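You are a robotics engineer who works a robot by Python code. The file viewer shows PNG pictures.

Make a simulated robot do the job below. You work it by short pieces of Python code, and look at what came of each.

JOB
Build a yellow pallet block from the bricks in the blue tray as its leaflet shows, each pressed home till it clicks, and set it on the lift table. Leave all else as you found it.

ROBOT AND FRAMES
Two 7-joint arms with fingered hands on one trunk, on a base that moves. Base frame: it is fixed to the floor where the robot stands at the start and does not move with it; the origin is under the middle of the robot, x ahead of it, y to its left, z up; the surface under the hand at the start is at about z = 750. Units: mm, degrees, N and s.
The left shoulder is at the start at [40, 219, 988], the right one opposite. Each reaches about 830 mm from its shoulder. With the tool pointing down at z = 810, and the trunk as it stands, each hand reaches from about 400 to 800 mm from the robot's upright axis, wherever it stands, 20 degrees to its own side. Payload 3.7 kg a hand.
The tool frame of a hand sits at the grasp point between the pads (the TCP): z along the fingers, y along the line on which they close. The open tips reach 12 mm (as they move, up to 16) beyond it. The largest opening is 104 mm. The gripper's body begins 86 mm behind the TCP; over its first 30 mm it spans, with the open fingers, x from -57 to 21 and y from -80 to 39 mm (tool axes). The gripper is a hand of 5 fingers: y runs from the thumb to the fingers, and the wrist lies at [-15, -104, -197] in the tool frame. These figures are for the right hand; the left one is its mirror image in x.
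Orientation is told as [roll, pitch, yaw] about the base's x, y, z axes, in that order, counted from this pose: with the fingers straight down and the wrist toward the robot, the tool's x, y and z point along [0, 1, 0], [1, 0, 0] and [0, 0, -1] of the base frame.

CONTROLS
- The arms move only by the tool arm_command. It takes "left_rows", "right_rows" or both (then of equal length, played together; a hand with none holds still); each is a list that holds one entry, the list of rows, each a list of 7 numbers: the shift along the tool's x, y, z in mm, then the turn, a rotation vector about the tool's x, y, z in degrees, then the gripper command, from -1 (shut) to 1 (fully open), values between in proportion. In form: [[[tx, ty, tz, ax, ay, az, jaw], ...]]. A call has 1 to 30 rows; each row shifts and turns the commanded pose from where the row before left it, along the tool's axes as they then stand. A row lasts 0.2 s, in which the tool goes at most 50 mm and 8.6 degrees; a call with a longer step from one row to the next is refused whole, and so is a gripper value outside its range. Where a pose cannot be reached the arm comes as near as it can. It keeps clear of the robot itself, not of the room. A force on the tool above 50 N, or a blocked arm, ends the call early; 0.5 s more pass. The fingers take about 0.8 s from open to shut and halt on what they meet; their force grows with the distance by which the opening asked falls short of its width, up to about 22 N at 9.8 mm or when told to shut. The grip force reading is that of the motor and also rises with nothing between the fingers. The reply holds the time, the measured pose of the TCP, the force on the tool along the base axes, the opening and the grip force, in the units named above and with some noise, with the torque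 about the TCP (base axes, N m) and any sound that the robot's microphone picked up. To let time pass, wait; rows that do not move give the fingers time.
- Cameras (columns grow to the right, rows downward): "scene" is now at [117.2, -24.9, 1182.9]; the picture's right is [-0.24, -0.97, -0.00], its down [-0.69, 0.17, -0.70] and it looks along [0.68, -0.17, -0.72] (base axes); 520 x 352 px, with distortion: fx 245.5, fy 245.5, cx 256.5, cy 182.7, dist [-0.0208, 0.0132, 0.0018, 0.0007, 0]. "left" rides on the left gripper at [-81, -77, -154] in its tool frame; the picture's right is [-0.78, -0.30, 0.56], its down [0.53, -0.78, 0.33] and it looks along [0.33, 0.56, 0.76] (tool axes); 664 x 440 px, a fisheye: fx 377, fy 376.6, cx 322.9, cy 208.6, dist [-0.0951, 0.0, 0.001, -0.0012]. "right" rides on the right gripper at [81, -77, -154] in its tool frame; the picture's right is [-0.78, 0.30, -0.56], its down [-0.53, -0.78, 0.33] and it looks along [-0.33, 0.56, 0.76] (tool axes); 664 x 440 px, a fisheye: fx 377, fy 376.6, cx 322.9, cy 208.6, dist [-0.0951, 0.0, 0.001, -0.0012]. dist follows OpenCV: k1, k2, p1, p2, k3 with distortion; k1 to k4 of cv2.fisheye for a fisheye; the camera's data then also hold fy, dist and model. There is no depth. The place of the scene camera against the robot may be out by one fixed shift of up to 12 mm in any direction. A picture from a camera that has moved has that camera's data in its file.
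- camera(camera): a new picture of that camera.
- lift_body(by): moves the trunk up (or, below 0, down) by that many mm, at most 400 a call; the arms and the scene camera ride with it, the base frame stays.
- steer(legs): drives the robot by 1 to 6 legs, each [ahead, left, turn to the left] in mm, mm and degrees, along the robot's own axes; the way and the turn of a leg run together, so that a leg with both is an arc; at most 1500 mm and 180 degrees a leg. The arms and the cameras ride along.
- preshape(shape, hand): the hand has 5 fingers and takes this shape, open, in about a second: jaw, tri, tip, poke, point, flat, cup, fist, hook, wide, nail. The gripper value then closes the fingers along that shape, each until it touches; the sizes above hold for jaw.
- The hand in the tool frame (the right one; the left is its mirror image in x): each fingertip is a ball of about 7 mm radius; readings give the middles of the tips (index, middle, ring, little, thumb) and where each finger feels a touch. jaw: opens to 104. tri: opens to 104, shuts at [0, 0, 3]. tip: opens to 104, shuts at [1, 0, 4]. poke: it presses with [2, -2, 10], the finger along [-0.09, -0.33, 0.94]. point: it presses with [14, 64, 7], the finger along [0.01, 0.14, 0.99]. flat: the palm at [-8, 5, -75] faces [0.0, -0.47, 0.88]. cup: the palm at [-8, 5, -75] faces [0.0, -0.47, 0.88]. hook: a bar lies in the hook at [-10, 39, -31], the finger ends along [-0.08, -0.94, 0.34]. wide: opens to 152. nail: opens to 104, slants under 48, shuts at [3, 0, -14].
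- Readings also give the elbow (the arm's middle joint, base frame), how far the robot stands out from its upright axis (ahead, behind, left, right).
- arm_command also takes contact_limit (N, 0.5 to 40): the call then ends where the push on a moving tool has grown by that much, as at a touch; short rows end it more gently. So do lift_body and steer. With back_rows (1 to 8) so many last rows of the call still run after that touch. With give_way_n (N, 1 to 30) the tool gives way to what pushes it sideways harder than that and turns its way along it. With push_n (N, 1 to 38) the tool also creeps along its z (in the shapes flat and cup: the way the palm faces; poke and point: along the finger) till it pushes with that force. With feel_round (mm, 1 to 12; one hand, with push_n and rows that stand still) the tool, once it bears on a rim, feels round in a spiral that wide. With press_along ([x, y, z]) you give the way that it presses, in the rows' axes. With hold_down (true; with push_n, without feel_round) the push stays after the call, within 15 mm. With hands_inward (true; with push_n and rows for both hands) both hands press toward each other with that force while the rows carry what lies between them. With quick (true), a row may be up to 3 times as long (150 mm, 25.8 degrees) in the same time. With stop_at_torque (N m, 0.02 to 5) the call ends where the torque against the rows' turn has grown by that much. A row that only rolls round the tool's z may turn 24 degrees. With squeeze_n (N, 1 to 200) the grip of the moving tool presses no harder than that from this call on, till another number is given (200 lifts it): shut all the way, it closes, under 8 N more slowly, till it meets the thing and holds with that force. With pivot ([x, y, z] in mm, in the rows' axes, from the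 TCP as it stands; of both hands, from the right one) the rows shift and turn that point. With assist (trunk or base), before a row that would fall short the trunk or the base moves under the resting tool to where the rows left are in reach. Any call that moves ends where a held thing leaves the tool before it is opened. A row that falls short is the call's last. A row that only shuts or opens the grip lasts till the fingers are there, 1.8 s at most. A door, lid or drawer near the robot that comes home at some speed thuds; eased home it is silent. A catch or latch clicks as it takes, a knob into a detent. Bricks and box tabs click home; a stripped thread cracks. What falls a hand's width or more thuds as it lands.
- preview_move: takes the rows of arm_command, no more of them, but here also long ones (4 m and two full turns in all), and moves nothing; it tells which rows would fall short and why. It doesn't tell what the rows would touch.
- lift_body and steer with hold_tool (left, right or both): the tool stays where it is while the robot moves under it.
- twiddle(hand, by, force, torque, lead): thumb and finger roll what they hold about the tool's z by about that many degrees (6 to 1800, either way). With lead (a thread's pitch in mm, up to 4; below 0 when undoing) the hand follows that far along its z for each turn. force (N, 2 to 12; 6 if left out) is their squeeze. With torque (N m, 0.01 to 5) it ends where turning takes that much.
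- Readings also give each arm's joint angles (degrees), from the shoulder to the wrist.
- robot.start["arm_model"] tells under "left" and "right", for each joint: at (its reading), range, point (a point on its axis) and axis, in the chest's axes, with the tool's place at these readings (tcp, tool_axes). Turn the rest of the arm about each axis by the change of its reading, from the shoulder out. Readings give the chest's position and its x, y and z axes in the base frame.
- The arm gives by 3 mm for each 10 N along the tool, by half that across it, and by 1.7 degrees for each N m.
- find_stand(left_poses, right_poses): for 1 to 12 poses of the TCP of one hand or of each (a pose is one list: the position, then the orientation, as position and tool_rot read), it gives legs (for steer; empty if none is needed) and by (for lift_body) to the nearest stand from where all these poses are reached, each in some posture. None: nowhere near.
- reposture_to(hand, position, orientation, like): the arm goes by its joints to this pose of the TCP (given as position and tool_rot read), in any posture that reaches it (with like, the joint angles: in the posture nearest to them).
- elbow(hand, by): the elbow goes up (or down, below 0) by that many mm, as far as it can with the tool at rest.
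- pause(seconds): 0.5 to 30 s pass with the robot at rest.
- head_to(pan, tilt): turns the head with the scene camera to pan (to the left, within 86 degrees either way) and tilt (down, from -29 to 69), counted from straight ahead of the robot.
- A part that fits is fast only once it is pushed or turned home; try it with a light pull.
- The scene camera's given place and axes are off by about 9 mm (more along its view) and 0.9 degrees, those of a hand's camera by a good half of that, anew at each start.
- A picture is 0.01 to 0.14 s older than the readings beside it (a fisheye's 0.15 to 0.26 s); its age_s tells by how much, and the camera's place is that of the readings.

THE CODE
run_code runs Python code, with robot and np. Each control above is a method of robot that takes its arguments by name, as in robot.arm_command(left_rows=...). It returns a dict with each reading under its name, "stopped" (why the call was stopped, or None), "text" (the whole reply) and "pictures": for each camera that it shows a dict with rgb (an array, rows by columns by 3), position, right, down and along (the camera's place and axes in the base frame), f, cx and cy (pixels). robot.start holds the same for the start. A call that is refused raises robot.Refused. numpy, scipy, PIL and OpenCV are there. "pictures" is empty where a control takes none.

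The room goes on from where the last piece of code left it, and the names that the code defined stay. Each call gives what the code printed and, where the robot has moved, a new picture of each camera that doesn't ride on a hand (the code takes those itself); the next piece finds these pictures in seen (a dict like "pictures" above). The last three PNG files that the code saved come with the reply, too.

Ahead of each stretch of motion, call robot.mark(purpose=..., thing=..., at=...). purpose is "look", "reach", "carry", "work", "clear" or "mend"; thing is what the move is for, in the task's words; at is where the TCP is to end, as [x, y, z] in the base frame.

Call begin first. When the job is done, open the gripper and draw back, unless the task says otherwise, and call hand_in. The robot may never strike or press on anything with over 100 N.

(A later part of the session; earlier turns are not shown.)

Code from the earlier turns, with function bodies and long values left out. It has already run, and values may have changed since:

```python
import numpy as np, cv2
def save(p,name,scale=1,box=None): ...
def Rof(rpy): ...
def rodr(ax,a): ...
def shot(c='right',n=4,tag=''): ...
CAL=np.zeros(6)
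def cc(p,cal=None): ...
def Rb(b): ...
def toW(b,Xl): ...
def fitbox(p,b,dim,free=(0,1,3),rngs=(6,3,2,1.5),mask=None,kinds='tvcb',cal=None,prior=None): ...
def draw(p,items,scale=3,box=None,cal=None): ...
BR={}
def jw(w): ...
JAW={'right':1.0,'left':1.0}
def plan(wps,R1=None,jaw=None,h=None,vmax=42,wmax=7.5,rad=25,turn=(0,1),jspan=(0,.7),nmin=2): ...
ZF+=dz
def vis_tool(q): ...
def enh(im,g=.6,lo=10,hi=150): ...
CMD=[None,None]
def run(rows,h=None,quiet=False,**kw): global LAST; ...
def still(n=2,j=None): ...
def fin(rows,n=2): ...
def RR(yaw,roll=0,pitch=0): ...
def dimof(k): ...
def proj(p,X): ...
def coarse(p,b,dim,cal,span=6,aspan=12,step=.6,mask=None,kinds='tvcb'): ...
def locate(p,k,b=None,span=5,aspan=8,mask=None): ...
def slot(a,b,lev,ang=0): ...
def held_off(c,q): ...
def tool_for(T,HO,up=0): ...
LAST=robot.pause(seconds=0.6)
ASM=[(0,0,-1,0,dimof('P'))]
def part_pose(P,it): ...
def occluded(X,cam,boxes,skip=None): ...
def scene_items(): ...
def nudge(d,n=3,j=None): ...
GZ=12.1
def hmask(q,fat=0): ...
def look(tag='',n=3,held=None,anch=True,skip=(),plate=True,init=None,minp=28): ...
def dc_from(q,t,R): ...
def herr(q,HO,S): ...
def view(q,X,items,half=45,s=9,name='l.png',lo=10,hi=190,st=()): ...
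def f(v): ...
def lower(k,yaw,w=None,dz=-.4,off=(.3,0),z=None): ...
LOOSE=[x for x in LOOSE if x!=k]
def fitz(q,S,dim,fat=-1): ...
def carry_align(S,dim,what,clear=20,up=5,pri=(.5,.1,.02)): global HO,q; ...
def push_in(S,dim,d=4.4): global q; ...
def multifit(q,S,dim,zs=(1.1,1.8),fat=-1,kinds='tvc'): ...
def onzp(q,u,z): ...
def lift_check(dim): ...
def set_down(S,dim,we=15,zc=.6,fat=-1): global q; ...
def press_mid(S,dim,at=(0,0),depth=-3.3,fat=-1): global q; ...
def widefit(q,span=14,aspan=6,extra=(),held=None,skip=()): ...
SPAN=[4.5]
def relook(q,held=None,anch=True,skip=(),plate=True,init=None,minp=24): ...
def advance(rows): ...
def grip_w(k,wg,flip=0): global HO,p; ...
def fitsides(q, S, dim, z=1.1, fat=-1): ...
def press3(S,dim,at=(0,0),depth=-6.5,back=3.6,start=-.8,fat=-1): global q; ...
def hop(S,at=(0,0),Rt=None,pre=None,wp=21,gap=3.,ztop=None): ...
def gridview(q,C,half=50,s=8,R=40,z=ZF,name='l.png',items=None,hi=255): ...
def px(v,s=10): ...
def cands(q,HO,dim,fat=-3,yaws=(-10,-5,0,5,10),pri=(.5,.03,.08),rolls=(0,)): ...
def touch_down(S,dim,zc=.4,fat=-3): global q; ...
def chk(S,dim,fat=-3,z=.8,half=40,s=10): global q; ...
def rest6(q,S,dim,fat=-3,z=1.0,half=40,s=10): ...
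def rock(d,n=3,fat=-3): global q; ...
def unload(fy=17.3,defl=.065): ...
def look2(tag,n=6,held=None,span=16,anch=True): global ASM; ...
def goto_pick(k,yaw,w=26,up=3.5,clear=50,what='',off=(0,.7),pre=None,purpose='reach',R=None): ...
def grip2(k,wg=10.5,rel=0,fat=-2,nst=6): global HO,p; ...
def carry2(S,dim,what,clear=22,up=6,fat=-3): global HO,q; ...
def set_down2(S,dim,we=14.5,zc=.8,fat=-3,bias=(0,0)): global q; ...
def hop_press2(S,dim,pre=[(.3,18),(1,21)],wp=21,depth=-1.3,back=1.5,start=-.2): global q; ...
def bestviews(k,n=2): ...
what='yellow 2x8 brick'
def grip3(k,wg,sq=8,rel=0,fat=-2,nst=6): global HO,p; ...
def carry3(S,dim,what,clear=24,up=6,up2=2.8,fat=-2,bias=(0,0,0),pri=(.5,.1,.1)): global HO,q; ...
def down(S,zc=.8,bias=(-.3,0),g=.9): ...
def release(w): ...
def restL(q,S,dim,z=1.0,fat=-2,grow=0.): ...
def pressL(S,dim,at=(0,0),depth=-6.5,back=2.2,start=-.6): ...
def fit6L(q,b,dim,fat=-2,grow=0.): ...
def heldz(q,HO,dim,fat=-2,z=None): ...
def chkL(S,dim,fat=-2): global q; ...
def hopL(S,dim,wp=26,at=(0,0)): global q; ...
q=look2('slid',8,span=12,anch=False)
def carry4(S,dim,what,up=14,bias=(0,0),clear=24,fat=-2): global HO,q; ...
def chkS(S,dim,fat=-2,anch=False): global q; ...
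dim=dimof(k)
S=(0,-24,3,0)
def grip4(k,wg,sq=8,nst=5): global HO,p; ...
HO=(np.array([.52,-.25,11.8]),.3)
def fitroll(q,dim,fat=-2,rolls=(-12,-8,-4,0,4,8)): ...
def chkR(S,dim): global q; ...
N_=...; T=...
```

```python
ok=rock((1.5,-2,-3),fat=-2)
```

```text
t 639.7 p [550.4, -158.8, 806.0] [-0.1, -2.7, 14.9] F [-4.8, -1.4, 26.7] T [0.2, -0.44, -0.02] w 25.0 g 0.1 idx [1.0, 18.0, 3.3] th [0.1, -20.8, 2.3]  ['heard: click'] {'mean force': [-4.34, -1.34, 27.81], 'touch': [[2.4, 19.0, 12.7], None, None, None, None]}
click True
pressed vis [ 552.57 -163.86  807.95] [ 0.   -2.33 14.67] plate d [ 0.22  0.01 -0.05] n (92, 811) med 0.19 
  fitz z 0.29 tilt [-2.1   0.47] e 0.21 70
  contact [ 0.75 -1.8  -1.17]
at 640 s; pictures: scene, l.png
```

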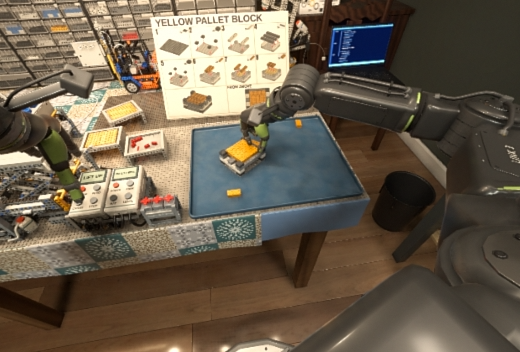

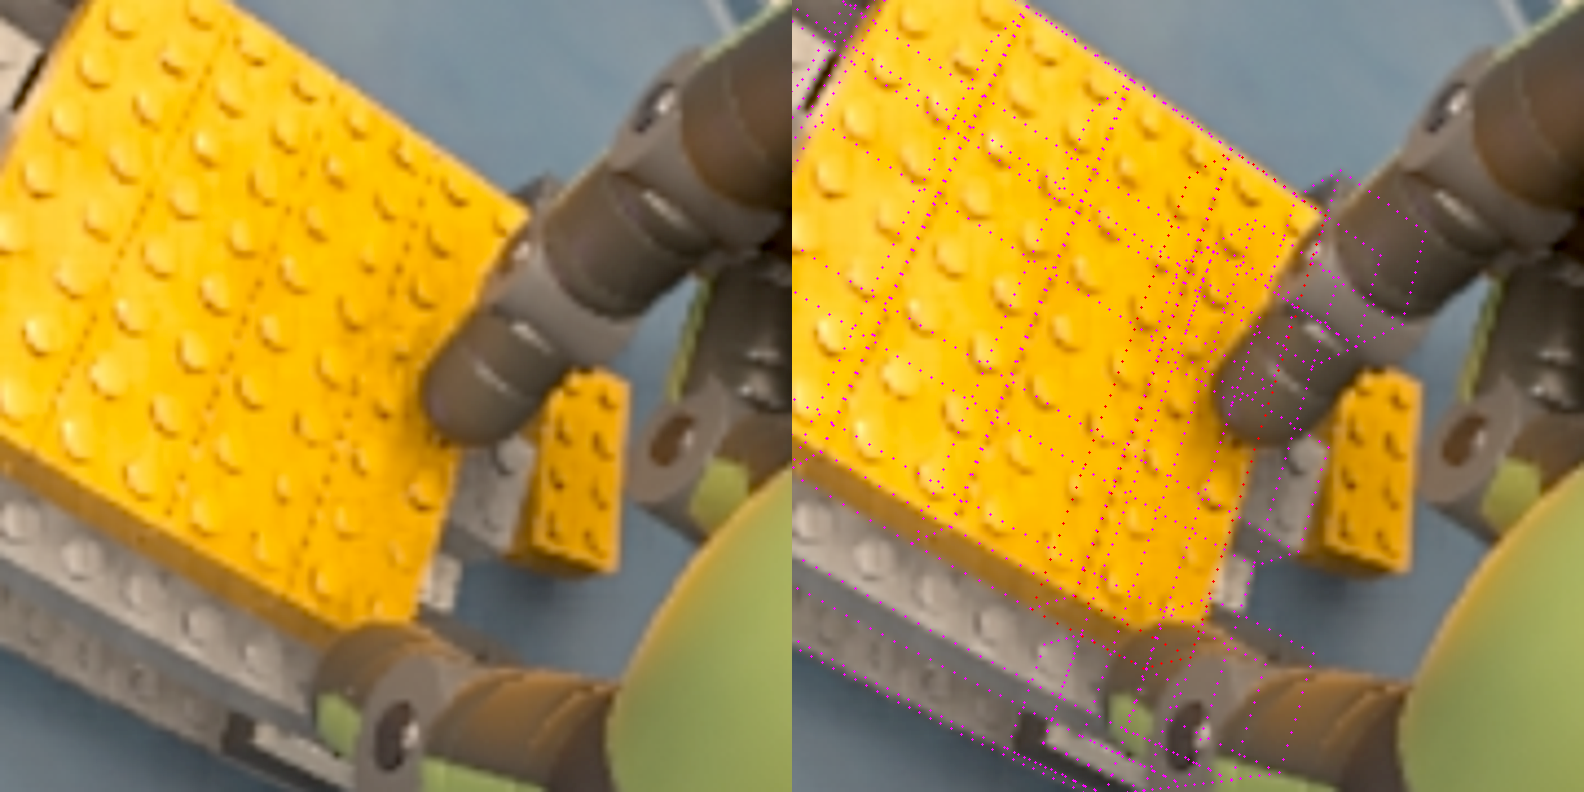

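```python
ASM.append((0,-24,3,0,dim)); LOOSE.append('yb')
k='yb'; dim=dimof(k); S=(0,-16,4,0); what='yellow 2x4 brick'; print(dim)
p=goto_pick(k,BR[k][3],w=43,up=8,what=what,off=(0,.5),pre=unload(fy=19.3,defl=.05),clear=66)
t,R=vis_tool(p); print(R.T@(BR[k][:3]-t), (t-CMD[0]).round(2),p['ft'][[0,4]])
save(enh(draw(p,scene_items(),2.2,None,CAL+p['dc']),.7,10,255),'l.png')
```

```text
(31.8, 15.8, 9.6)
unload [  0.3   0.7 -20.9]
 [-0.03, 0.02, 0.05]
[wide d [13.4 -1.6  5.2] score 6.3] at yb vis [ 604.69 -194.92  776.51] [-0.34  0.22 26.13] P [ 575.9 -133.1  755.6   20.1] (53, 838) med 0.14   vis-cmd [-1.17 -0.2   0.81] [-0.41  0.05  0.61]
yb at [ 605.58 -194.52  755.6    26.4 ] moved [0.03 0.01 0.87] score 11.2 err 0.19 n 66
[ 0.09307637  1.05820482 20.90341543] [-0.47 -0.08  0.32] [[ -0.4  28.4   4.4]
 [ -0.1 -29.7   3.4]]
at 643 s; pictures: scene, l.png
```

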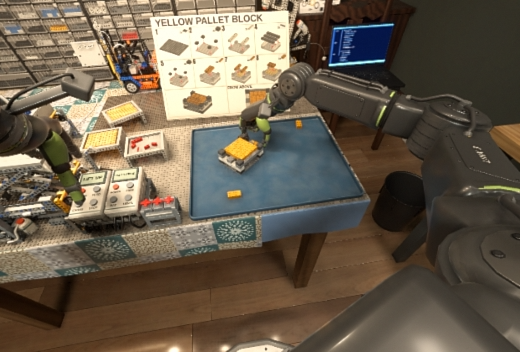

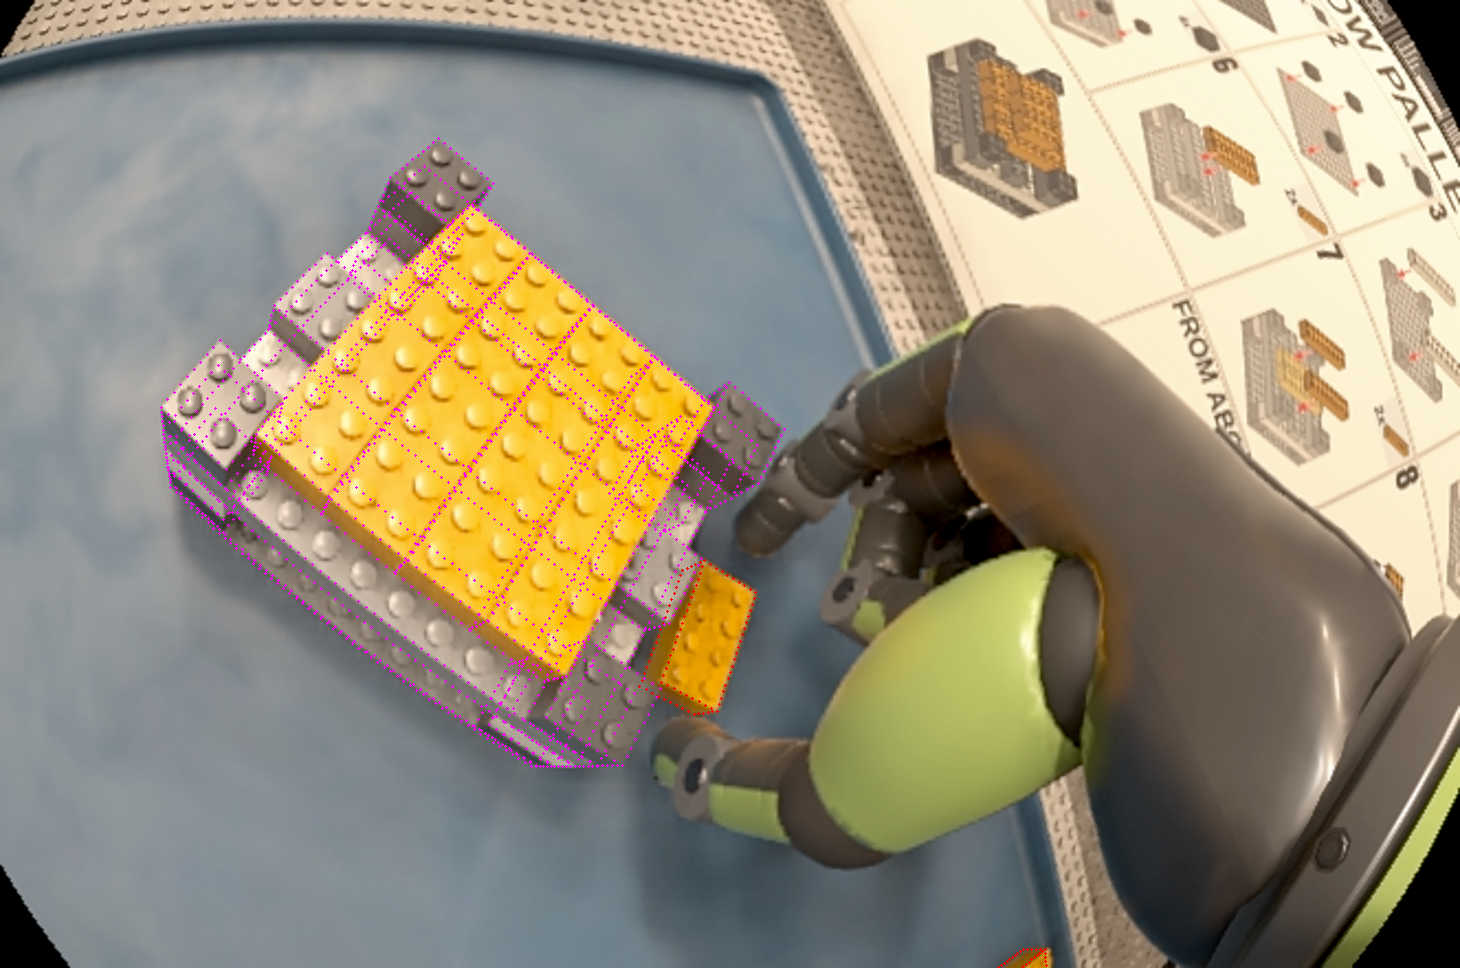

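```python
lower(k,BR[k][3],dz=-.2,off=(.2,-.3)); print(LAST['right_mean force'],LAST.get('right_touch'))
def grip5(k,wg,sq=8,nst=5):
    global p,HO
    dim=dimof(k); run(still(nst,jw(wg)),squeeze_n=sq)
    if k in LOOSE: LOOSE.remove(k)
    p=shot(n=8,tag='g'); p['ft']=np.array(LAST['right_fingertips']); p['dc']=dc_from(p,CMD[0],CMD[1])
    c_,s=coarse(p,BR[k],dim,CAL+p['dc'],2.7,6,.3,hmask(p,-2))
    c,e,n=fitbox(p,c_,dim,cal=CAL+p['dc'],rngs=(2,1.5,1.2),mask=hmask(p,-2),kinds='tvcb'); HO=held_off(c,p); print('grip (by command)',HO[0].round(2),round(HO[1],1),round(e,2),n)
    c6,e6,n6=fit6L(p,c,dim,grow=-.05); h=held_off(c6,p); print('grip 6',h[0].round(2),round(h[1],1),c6[4:].round(1),round(e6,2),n6)
    view(p,c,[(c,dim)],55,7.2,hi=255,name='r.png'); return c,e,n
c,e,n=grip5(k,26)
```

```text
[0.24, -0.24, 0.64] [[2.8, 30.9, 12.1], None, None, None, None]
t 646.6 p [605.2, -190.5, 765.8] [0.3, -0.1, 26.5] F [-1.1, -0.6, 0.1] T [-0.04, 0.01, -0.02] w 29.5 g 7.5 idx [0.4, 21.0, 3.6] th [0.2, -21.6, 3.4]   {'mean force': [0.23, -0.1, 0.84], 'touch': [[-0.2, 16.3, 3.6], None, None, None, [1.4, -16.0, 2.7]]}
grip (by command) [ 1.08  3.58 11.9 ] -0.0 0.22 44
grip 6 [ 1.14  2.8  11.57] 0.2 [-0.7 -0.6] 0.17 45
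at 647 s; pictures: scene, r.png
```

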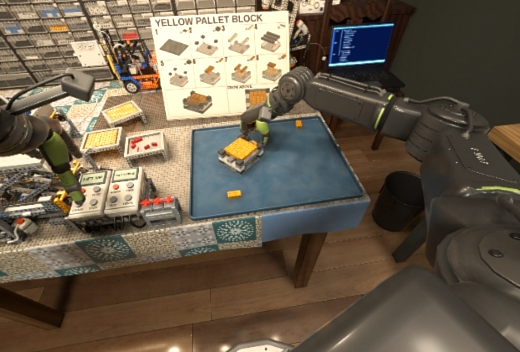

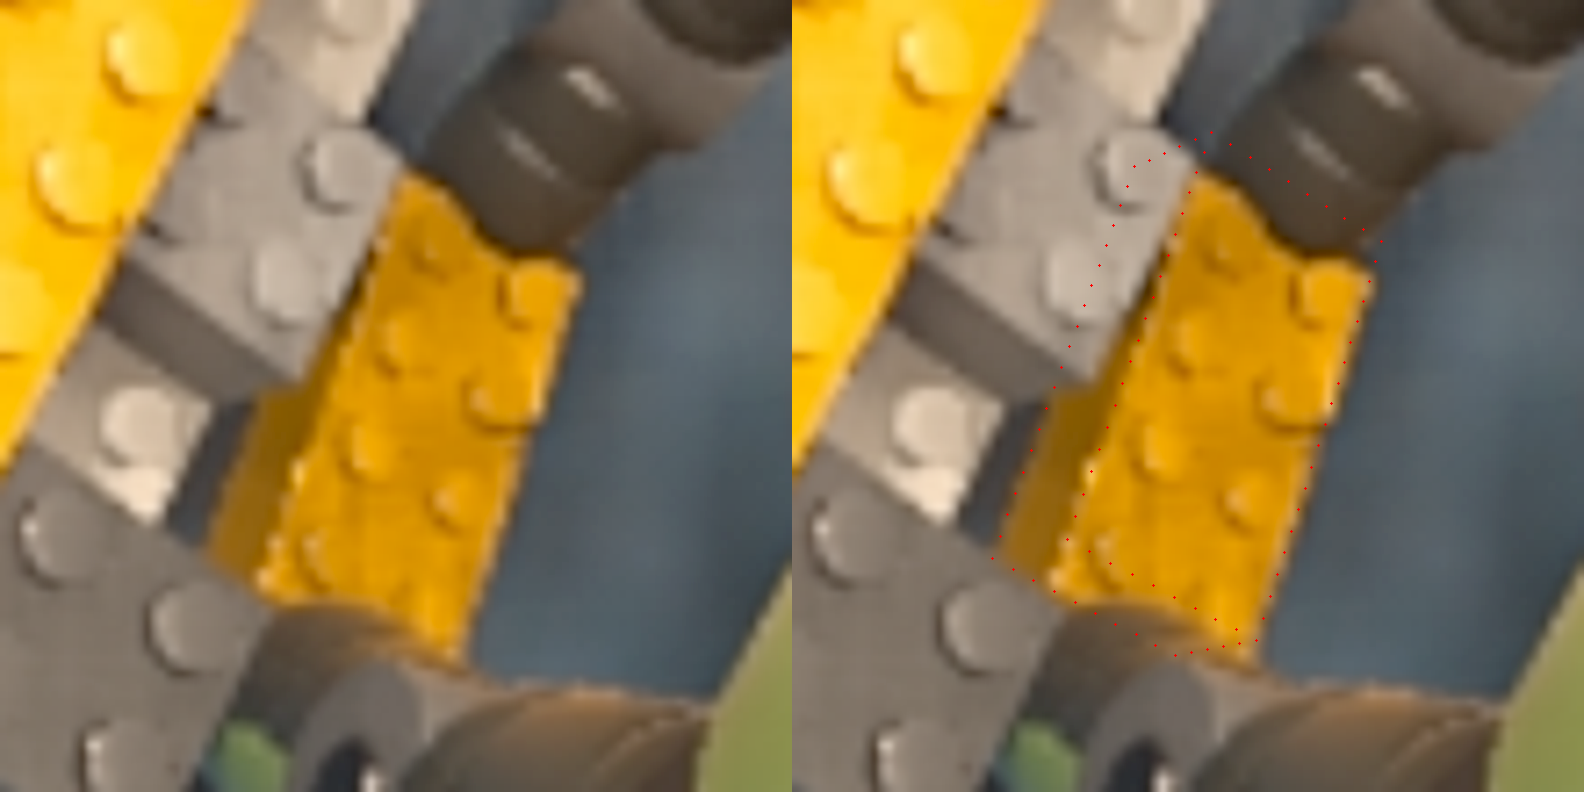

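```python
HO=(np.array([1.05,.1,11.9]),0.)
robot.mark(purpose='carry',thing=what,at=[round(x) for x in tool_for(slot(*S),HO,0)[0]])
c,h=carry4(S,dim,what,up=5,clear=18)
```

```text
t 647.7 p [605.1, -190.8, 796.8] [0.3, -0.1, 25.6] F [0.1, -0.6, -0.3] T [-0.01, 0.03, 0.0] w 23.4 g 0.1 idx [-0.6, 20.4, 4.1] th [0.2, -21.6, 3.4] STOP:stopped in row 3 (right hand): the held thing left the tool; the commanded pose is now the measured one ['stopped in row 3 (right hand): the held thing left the tool; the commanded pose is now the measured one'] 
[wide d [-6.4 -7.5 -1.1] score 2.6] hover vis [ 586.51 -190.72  785.94] [ 0.34 -0.04 25.49] P [ 575.9 -133.1  755.6   20.1] (24, 0) med 0.43   vis-cmd [  4.84 -41.61 -28.16] [0.33 0.1  5.41]
[wide d [-9.7 -1.9 -1.8] score 3.4] hover vis [ 580.23 -170.78  797.78] [ 1.03  0.24 25.61] plate d [-3.52 -3.27  2.42] n (20, 414) med 0.24 
  heldz [ 0.67  0.63 11.89] 0.72 err [  5.4  -19.72 -11.3    5.63] e 0.16 n 23
  6: [ 0.34  0.57 11.92] [-1.4  0.3]
at 648 s; pictures: scene, l.png
```

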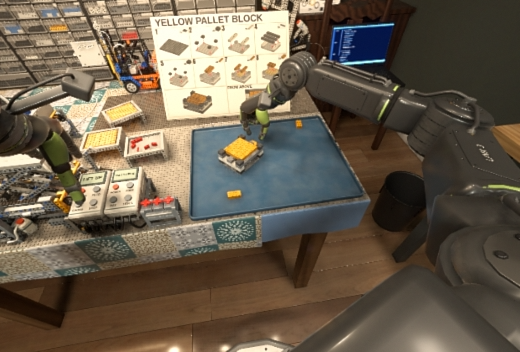

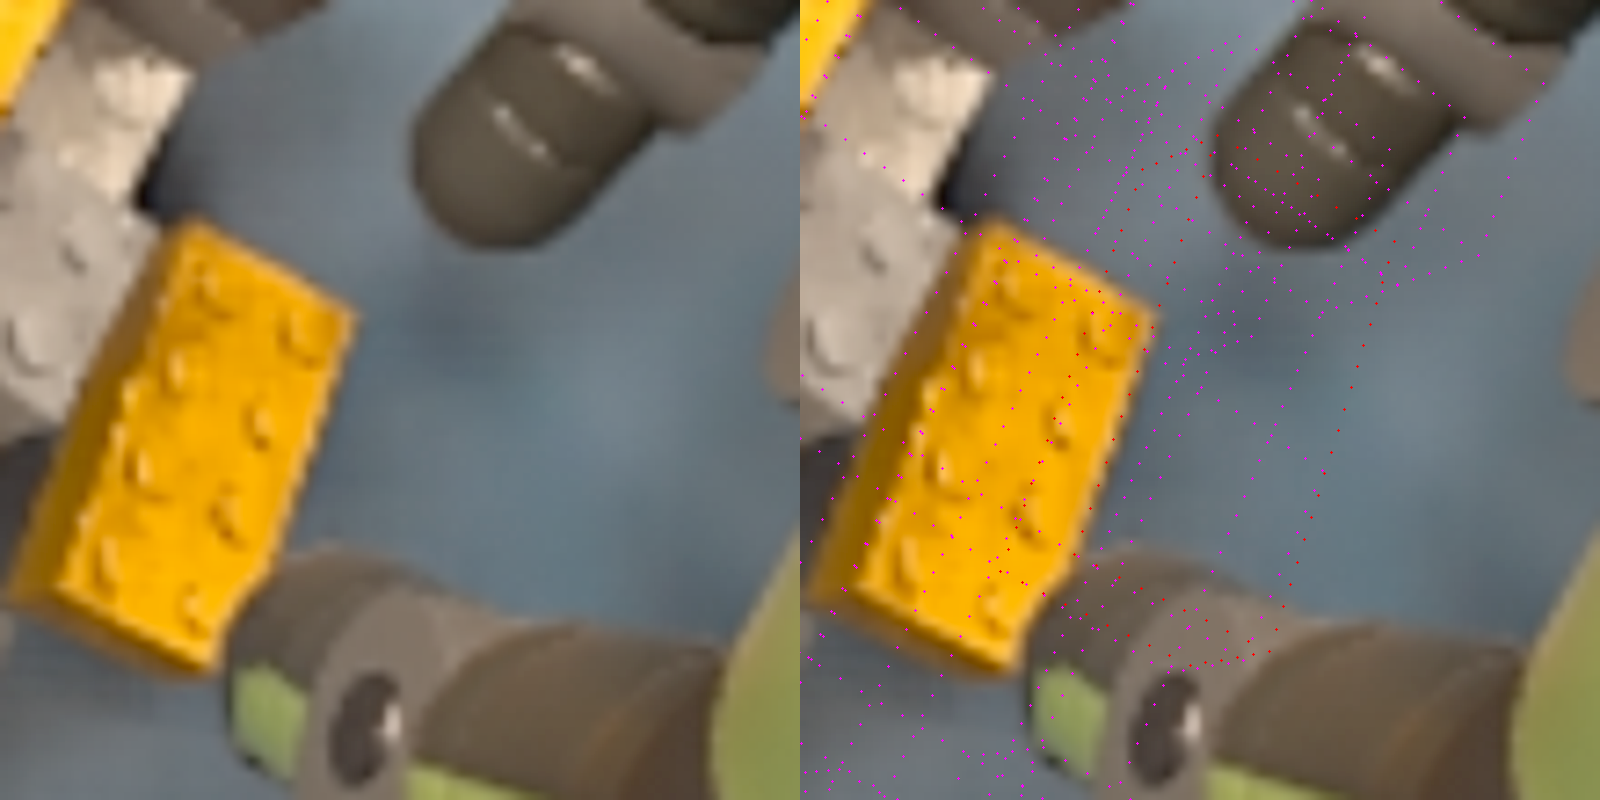

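```python
BR['P']=np.array([575.9,-133.1,755.6,20.1]); SPAN[0]=4.5; LOOSE.append('yb')
CMD[0]=np.array(LAST['right_position'])+[-.3,-4.4,1.3]; CMD[1]=Rof(LAST['right_tool_rot']); JAW['right']=jw(26)
q=look('re',10,anch=1.0,skip=('yb',))
BR['yb']=locate(q,'yb',span=5,aspan=10,mask=hmask(q,0))
save(enh(draw(q,scene_items(),2.2,None,CAL+q['dc']),.7,10,255),'l.png')
```

```text
re vis [ 601.11 -192.14  798.44] [-0.27  0.11 25.92] plate d [-4.13  3.28  0.38] n (13, 870) med 0.15   vis-cmd [-3.69  3.06  0.34] [-0.6  -0.06  0.32]
yb at [ 602.27 -190.73  755.6    26.39] moved [-3.31  3.79 -0.01] score 12.6 err 0.24 n 66
at 648 s; pictures: l.png
```

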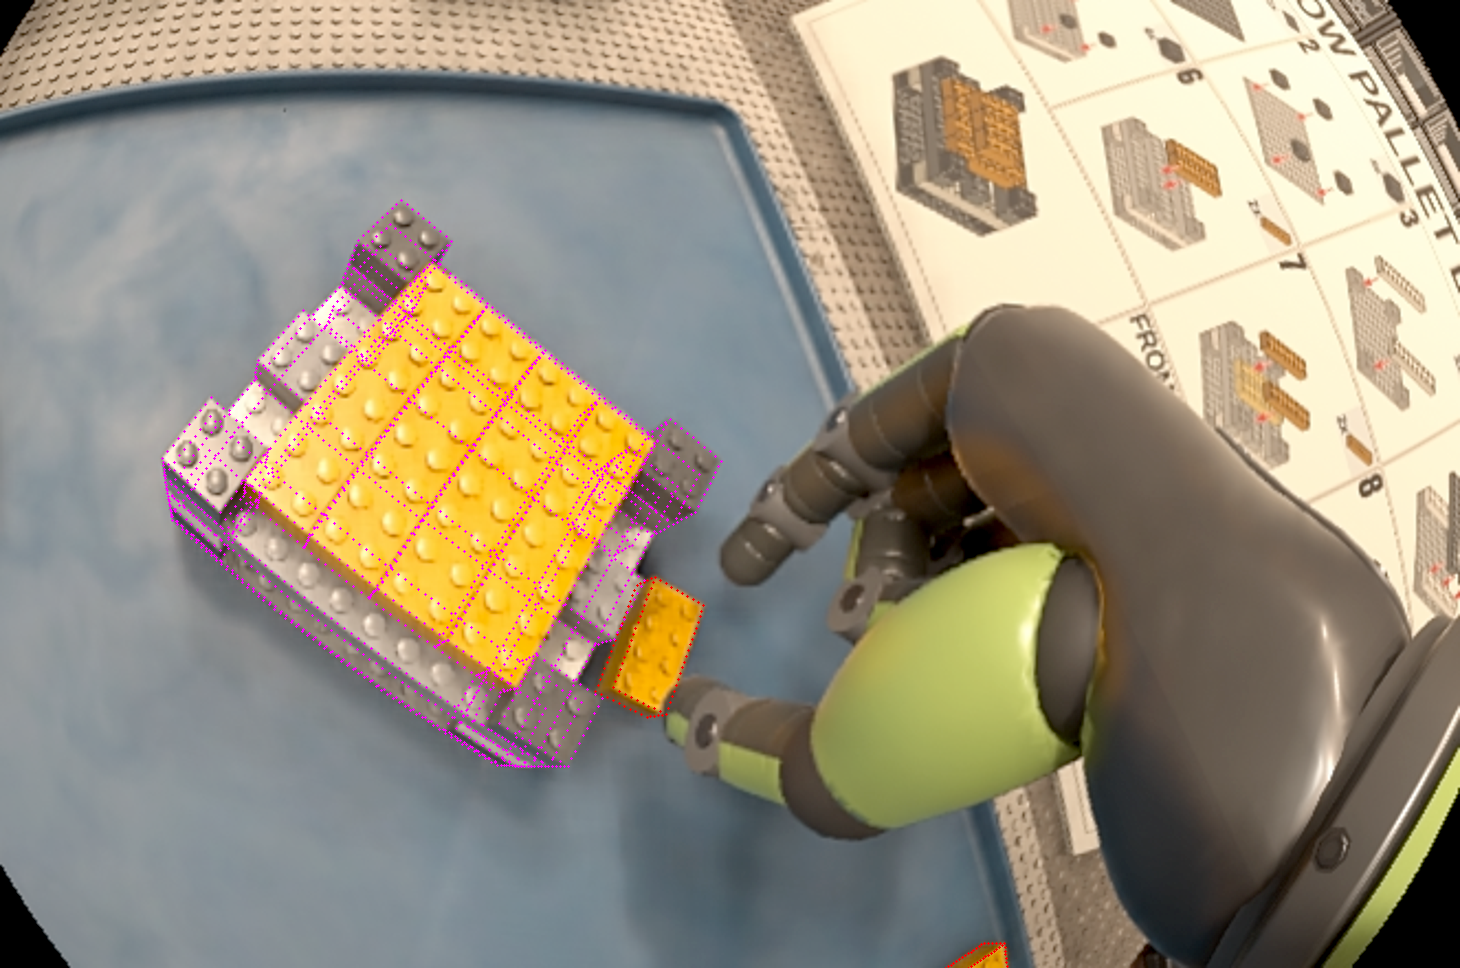

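```python
sh=np.array([3.4,-3.5,0]); CMD[0]=CMD[0]+sh; BR['yb'][:3]+=sh; BR['P'][:3]+=sh
b=BR[k]; R=RR(b[3]); tp=np.array([b[0],b[1],ZF+GZ-1.9])-R@np.array([1.7,0,0]); c0=CMD[0].copy()
robot.mark(purpose='mend',thing=what,at=[round(x) for x in tp])
run(fin(plan([[tp[0],tp[1],c0[2]-8],tp],R,jaw=jw(41),vmax=7,rad=2,jspan=(0,.3),turn=(0,.3)),2))
run(still(5,jw(25.5)),squeeze_n=8); LOOSE.remove(k)
HO=(np.array([1.7,0,11.5]),0.)
robot.mark(purpose='carry',thing=what,at=[round(x) for x in tool_for(slot(*S),HO,0)[0]])
run([nudge([0,0,2],0)[0],nudge([0,0,3],0)[0],nudge([0,0,4],0)[0]]+still(1))
```

```text
t 649.6 p [607.0, -189.6, 766.8] [0.4, -0.2, 26.1] F [-0.6, 0.4, 2.7] T [0.0, -0.02, 0.05] w 38.9 g 0.1 idx [-0.1, 27.0, 4.1] th [-0.1, -28.6, 2.0]   {'mean force': [-0.22, 0.22, 2.57], 'touch': [[2.3, 28.7, 12.4], None, None, None, [3.2, -32.2, 11.5]]}
t 651.1 p [605.7, -190.9, 765.6] [0.4, -0.1, 26.1] F [-1.6, -0.2, 2.5] T [-0.02, 0.08, -0.02] w 28.0 g 5.4 idx [0.6, 18.6, 2.6] th [-0.2, -23.4, 3.3]   {'mean force': [-1.14, -0.04, 3.22], 'touch': [[-0.1, 14.1, 5.0], None, None, None, [0.1, -21.3, 6.0]]}
t 652.4 p [608.1, -191.1, 775.4] [0.4, -0.2, 26.1] F [0.4, 0.0, -0.1] T [0.03, -0.04, 0.0] w 28.0 g 6.3 idx [0.2, 20.9, 3.8] th [-0.4, -22.0, 3.1]   {'touch': [[-0.5, 16.7, 3.3], None, None, None, [-0.3, -16.4, 3.0]]}
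at 652 s; pictures: scene
```

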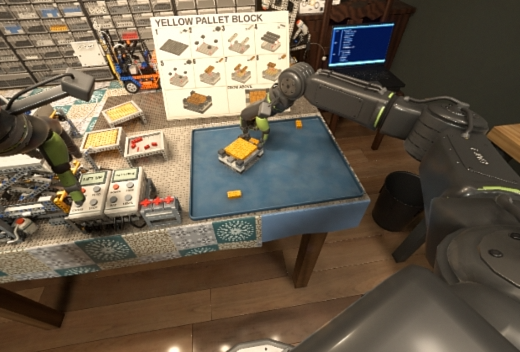

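```python
def carry4(S,dim,what,up=14,bias=(0,0),clear=24,fat=-2):
    global q,HO
    T=slot(*S)+np.r_[Rb(BR['P'])@[bias[0],bias[1],0],0]; tp,Rt=tool_for(T,HO,up)
    c0=CMD[0].copy(); zt=max(tp[2]+clear-up,ZF+GZ+34)
    rows=fin(plan([[c0[0],c0[1],zt+3],[tp[0],tp[1],zt],tp],Rt,rad=8,turn=(.25,.8),vmax=26),4)
    t=robot.preview_move(right_rows=[rows])['text']
    if not t.startswith('every row is in reach'): print(t); raise RuntimeError('reach')
    run(rows)
    if LAST['stopped']: raise RuntimeError('stopped')
    q=look2('hover',8,(HO,dim),span=10); q=relook(q,(HO,dim),anch=False)
    c,h=heldz(q,HO,dim,fat); c6,e,n=fit6L(q,c,dim,grow=-.05); print('  6:',held_off(c6,q)[0].round(2),c6[4:].round(1))
    h_=int(max(50,dim[0]*1.4)); view(q,c,[(c,dim)],h_,400/h_,lo=30,hi=255,st=[(c,dim)]); return c,h
c,h=carry4(S,dim,what,up=5,clear=18)
```

```text
t 654.9 p [581.7, -146.4, 812.6] [0.5, -0.2, 20.2] F [-1.1, 0.0, -0.7] T [0.0, -0.04, 0.0] w 26.1 g 3.7 idx [0.4, 20.2, 3.5] th [-0.4, -22.0, 3.1]   {'mean force': [0.02, -0.01, -0.13], 'touch': [[0.1, 14.1, 4.7], None, None, None, [-0.3, -15.5, 2.7]]}
[wide d [ 1.5 -0.4 -1.1] score 6.9] hover vis [ 583.2  -150.34  813.86] [ 0.5  -0.13 19.96] P [ 576.5 -133.1  755.6   19.8] (83, 851) med 0.16   vis-cmd [ 1.84 -0.43  0.16] [ 0.51  0.05 -0.52]
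hover vis [ 583.44 -150.71  814.2 ] [ 0.68 -0.01 19.96] plate d [ 0.18 -0.07 -0.09] n (85, 822) med 0.17 
  heldz [ 2.23 -0.79 11.51] 0.74 err [-0.32 -0.4   5.52  1.03] e 0.25 n 44
  6: [ 1.62 -0.61 11.97] [-2.3  0.6]
at 655 s; pictures: scene, l.png
```

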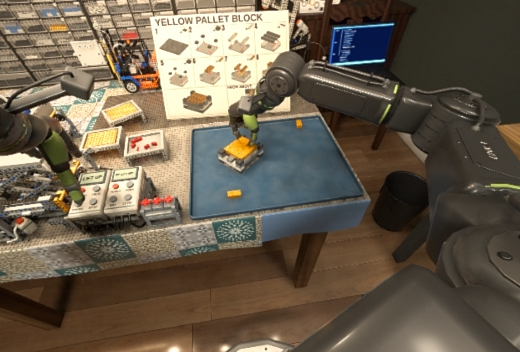

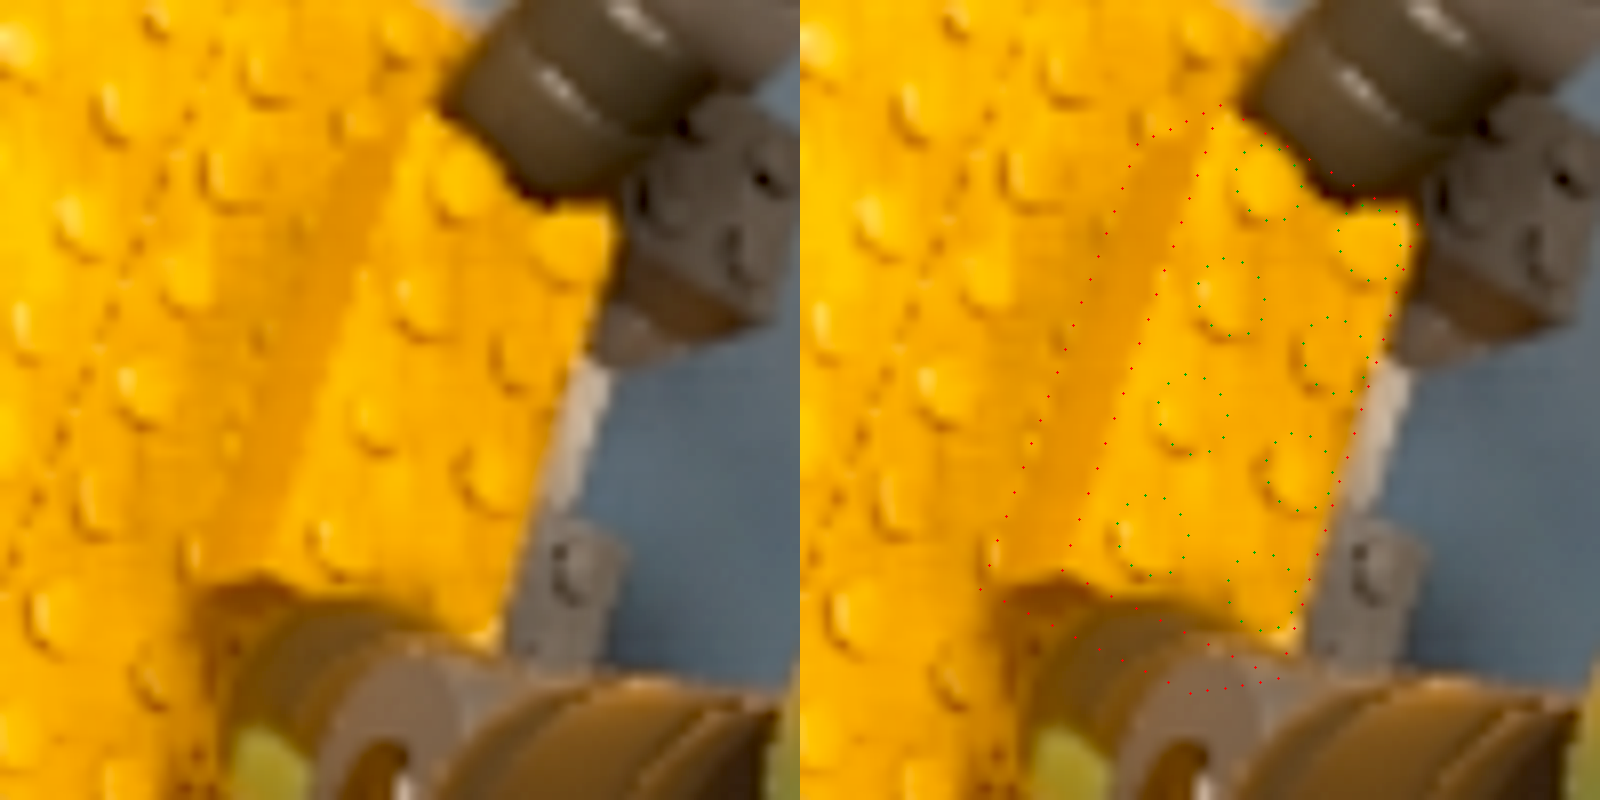

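```python
from scipy.ndimage import gaussian_filter, map_coordinates
def arcpts(q,b,dim):
    pc=cc(q,CAL+q['dc']); nx,ny=int(round(dim[0]/8)),int(round(dim[1]/8))
    C=np.array([[(i-(nx-1)/2)*8,(j-(ny-1)/2)*8,dim[2]+.85] for i in range(nx) for j in range(ny)]); W=toW(b,C)
    v=pc['position']-W; a0=np.arctan2(v[:,1],v[:,0]); an=a0[:,None]+np.radians(np.arange(-60,61,15))[None]
    return W[:,None]+2.4*np.stack([np.cos(an),np.sin(an),0*an],2)
def arcfit(q,X,span=1.8,yaw=False,boxes=(),fat=2):
    pc=cc(q,CAL+q['dc']); g=q['rgb'][...,:2].astype(float).mean(2); D=np.clip(gaussian_filter(g,2.2)-gaussian_filter(g,.5),-3,14)
    mk=hmask(q,fat); uv=proj(pc,X); ok=((uv[...,0]>6)&(uv[...,0]<657)&(uv[...,1]>6)&(uv[...,1]<433)).all(1)
    ui=np.clip(uv.round().astype(int),0,[663,439]); ok&=~mk[ui[...,1],ui[...,0]].any(1)
    if boxes: ok&=~occluded(X.reshape(-1,3),pc['position'],list(boxes),-1).reshape(X.shape[:2]).any(1)
    X=X[ok].reshape(-1,3); C=X.mean(0); Rp=Rb(BR['P']); d=np.arange(-span,span+.01,.1); DA,DB_=[a.ravel() for a in np.meshgrid(d,d)]; Dw=np.c_[DA,DB_,0*DA]@Rp.T; best=(-1e9,)
    for an in (np.arange(-3,3.1,.5) if yaw else (0,)):
        Xr=(X-C)@rodr((0,0,1),np.radians(an)).T+C; uv=proj(pc,Xr[None]+Dw[:,None]); sc=map_coordinates(D,[uv[...,1],uv[...,0]],order=1).mean(1); i=sc.argmax()
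        if sc[i]>best[0]: best=(sc[i],DA[i],DB_[i],an,int(ok.sum()))
    return np.array(best)
def studrel(q,S,dim,z,near=26,yaw=True):
    T=slot(*S)+[0,0,z,0]; hb=[(T-[0,0,.5,0],(dim[0]+3,dim[1]+3,dim[2]+3))]+[(part_pose(BR['P'],it),(it[4][0]+1,it[4][1]+1,11.3)) for it in ASM if it[2]==4]
    Xb=np.concatenate([arcpts(q,part_pose(BR['P'],it),it[4]) for it in ASM if it[2]==3 and it[4][0]>40])
    Xb=Xb[np.linalg.norm(Xb[:,4,:2]-T[:2],axis=1)<near+10]
    rb=arcfit(q,Xb,span=1.2,boxes=hb); rh=arcfit(q,arcpts(q,T,dim),span=2.2,yaw=yaw,fat=-1)
    e=np.r_[rh[1:3]-rb[1:3],z,rh[3]]; print('  studs: deck',rb.round(2),'brick',rh.round(2),'-> err',e.round(2)); return e
for z in (5.5,5.05): studrel(q,S,dim,z)
print(herr(q,(np.array([2.23,-.79,11.51]),.74),S).round(2))
```

```text
studs: deck [ 8.79  0.   -0.2   0.   24.  ] brick [ 9.31 -0.5  -0.5   1.5   6.  ] -> err [-0.5 -0.3  5.5  1.5]
  studs: deck [ 8.79  0.   -0.2   0.   24.  ] brick [ 9.33 -0.3  -0.8   1.5   6.  ] -> err [-0.3  -0.6   5.05  1.5 ]
[-0.32 -0.4   5.52  1.03]
at 655 s; pictures: none, as the robot has not moved
```

```python
HO=(np.array([2.1,-.8,11.75]),1.0)
print((Rb(BR['P']).T@(CMD[0]-q['vt'])).round(2))
tp,Rt=tool_for(slot(*S),HO,2.6); off=(CMD[0]-q['vt'])*.5
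run(fin(plan([tp+off],Rt,vmax=1.5,wmax=.8,nmin=2),4),quiet=True)
def chkT(S,dim,zs=None):
    global q
    q=look('chk',10,(HO,dim),anch=False); e=herr(q,HO,S); print('F',LAST['right_mean force'],'hand err',e.round(2),'g',LAST['right_gripper_force'],LAST.get('right_touch'),'cmd-vis',(Rb(BR['P']).T@(CMD[0]-q['vt'])).round(2))
    out=[studrel(q,S,dim,z) for z in ([e[2]] if zs is None else zs)]
    T=slot(*S)+[0,0,out[0][2],0]; view(q,T,[(T,dim)],50,8,lo=30,hi=255,st=[(T,dim)]); return out[0]
e=chkT(S,dim)
```

```text
[-0.73  0.85 -0.41]
chk vis [ 583.57 -149.46  811.61] [-0.21 -0.08 18.64] plate d [-0.25  0.25  0.09] n (90, 813) med 0.13 
F [-0.21, -0.05, -0.02] hand err [ 0.4   0.12  2.65 -0.12] g 2.0 [[-0.2, 14.6, 3.7], None, None, None, [-0.2, -15.4, 2.1]] cmd-vis [-0.62 -0.06 -0.26]
  studs: deck [ 9.83 -0.1   0.3   0.   23.  ] brick [ 8.36  0.7   0.2  -0.5   7.  ] -> err [ 0.8  -0.1   2.65 -0.5 ]
at 657 s; pictures: scene, l.png
```

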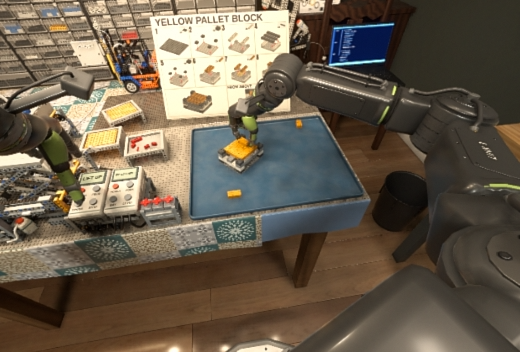

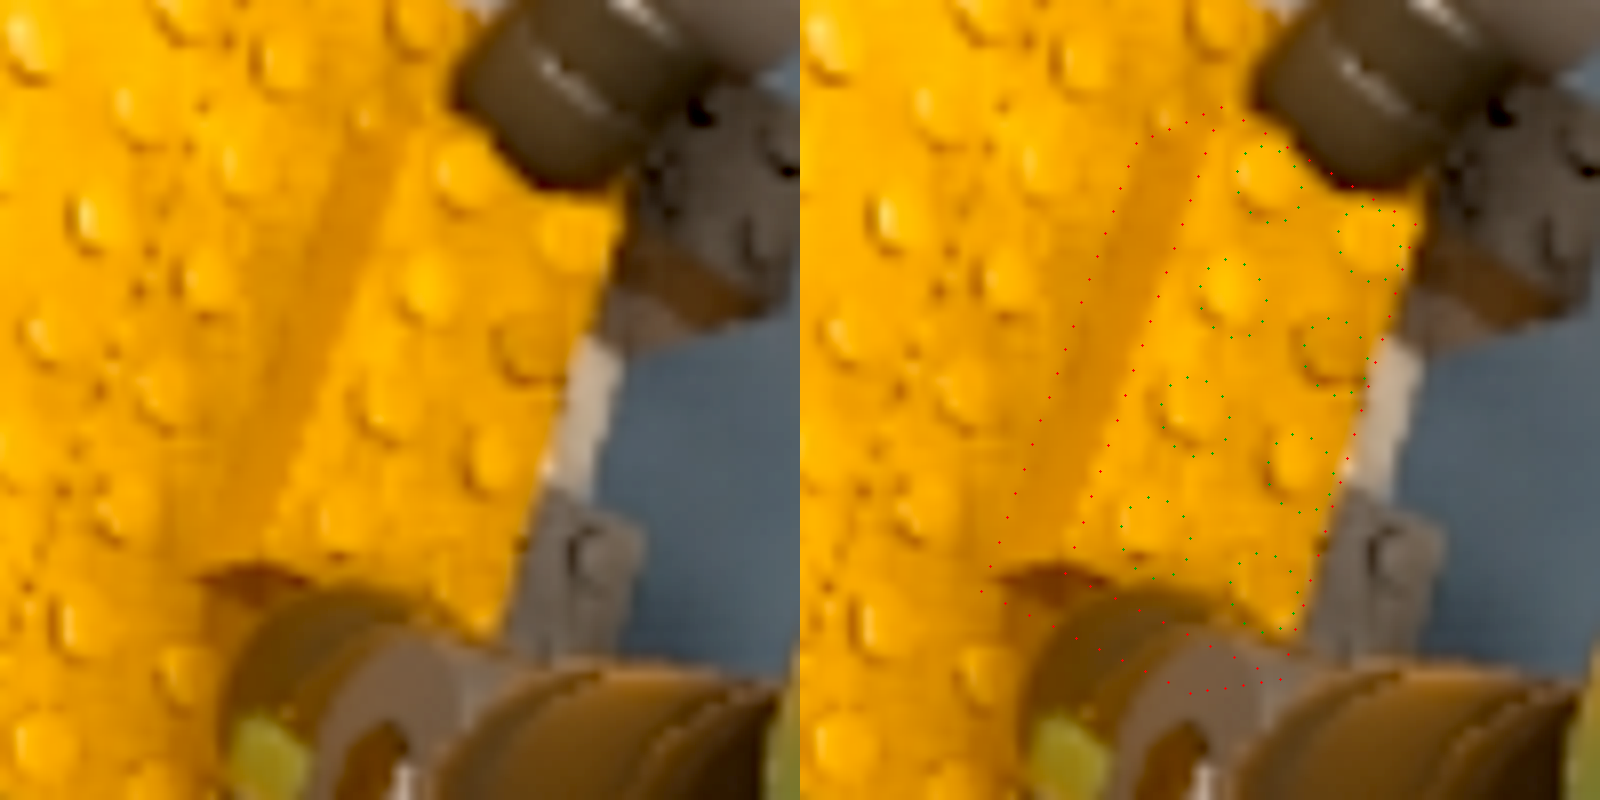

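```python
Rp=Rb(BR['P'])
run([nudge(Rp@[-.8,.05,-.2],0)[0],nudge([0,0,-.3],0)[0],nudge([0,0,-.5],0)[0],nudge([0,0,-.6],0)[0]]+still(3),quiet=True)
e=chkT(S,dim,zs=(1.1,1.7))
```

```text
chk vis [ 582.84 -149.94  810.87] [-0.08  0.02 18.61] plate d [ 0.14 -0.13 -0.03] n (93, 797) med 0.14 
F [-0.15, 0.01, -0.04] hand err [-0.55  0.12  1.91 -0.11] g 1.8 [[-0.8, 14.7, 3.6], None, None, None, [-0.8, -15.9, 3.2]] cmd-vis [-0.58  0.19 -1.12]
  studs: deck [ 9.44 -0.1   0.1   0.   23.  ] brick [ 8.34  0.   -0.5  -1.    6.  ] -> err [ 0.1 -0.6  1.1 -1. ]
  studs: deck [ 9.44 -0.1   0.1   0.   23.  ] brick [ 8.3 -0.3 -0.2 -1.   6. ] -> err [-0.2 -0.3  1.7 -1. ]
at 659 s; pictures: scene, l.png
```

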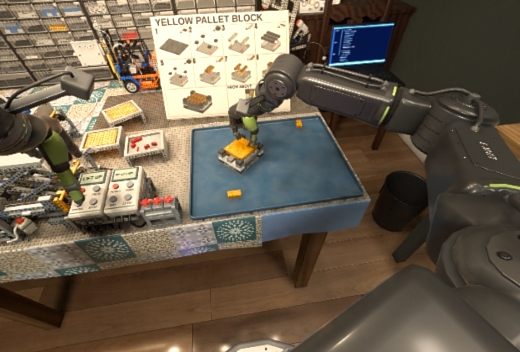

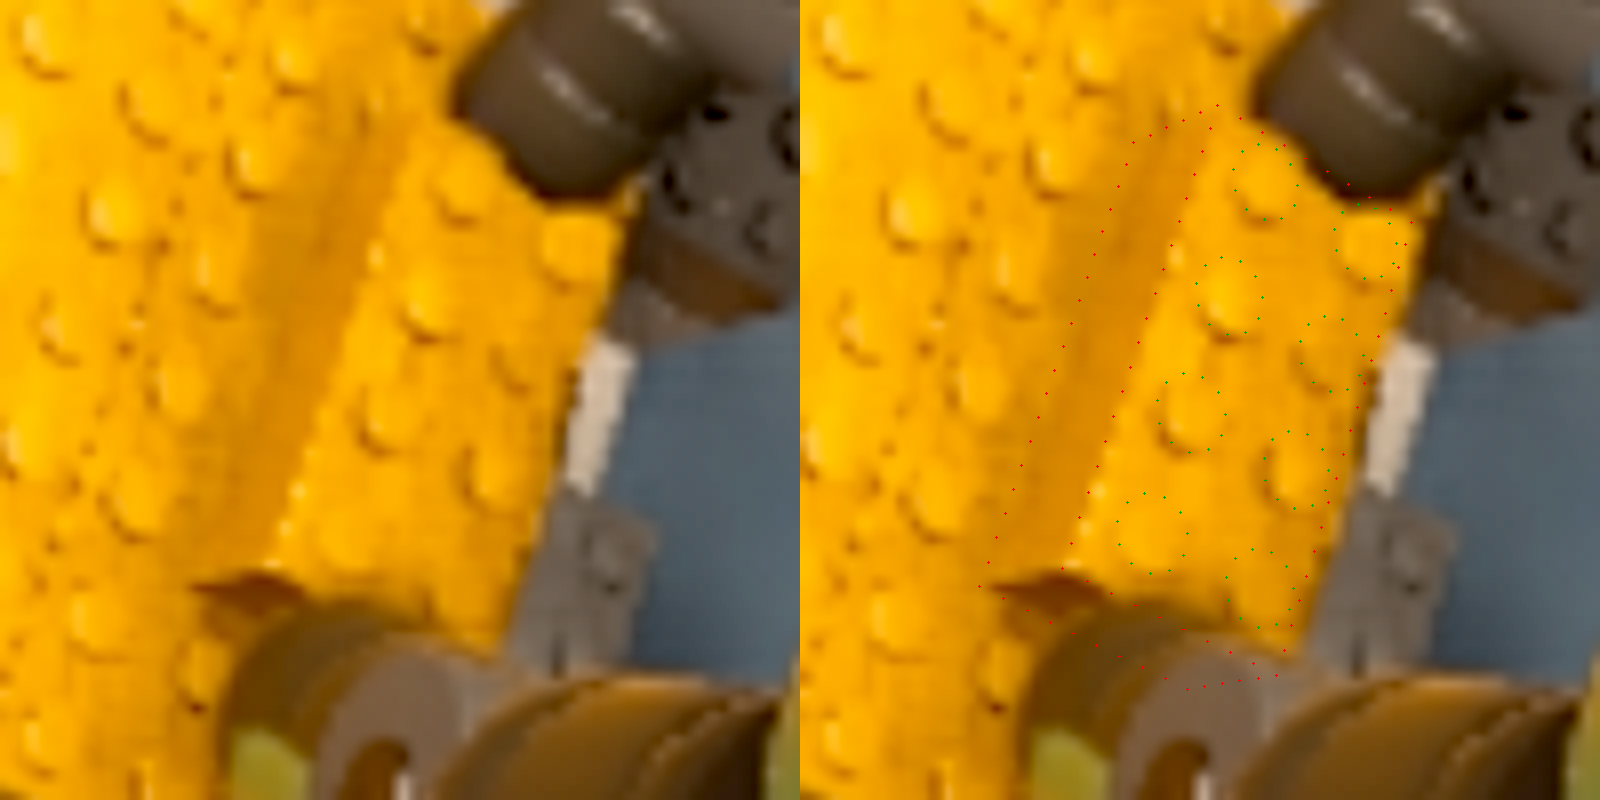

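```python
import inspect
robot.mark(purpose='carry',thing=what,at=[round(x) for x in CMD[0]+[0,0,-1]])
run(nudge(Rb(BR['P'])@np.array([.1,.2,0])+[0,0,-1.0],3),quiet=True)
e=chkT(S,dim,zs=(1.1,1.7))
```

```text
chk vis [ 583.12 -149.07  810.08] [-0.24 -0.25 18.65] plate d [-0.25  0.11  0.04] n (89, 804) med 0.14 
F [0.2, 0.04, 1.66] hand err [ 0.25  0.63  1.12 -0.11] g 3.9 [[-0.5, 15.8, 4.9], None, None, None, [-0.5, -16.9, 3.0]] cmd-vis [-1.03 -0.34 -1.34]
  studs: deck [ 9.19 -0.2   0.3   0.   21.  ] brick [ 8.38 -0.1  -0.1   0.    7.  ] -> err [ 0.1 -0.4  1.1  0. ]
  studs: deck [ 9.19 -0.2   0.3   0.   21.  ] brick [ 8.46 -0.3   0.2  -0.5   6.  ] -> err [-0.1 -0.1  1.7 -0.5]
at 660 s; pictures: scene, l.png
```

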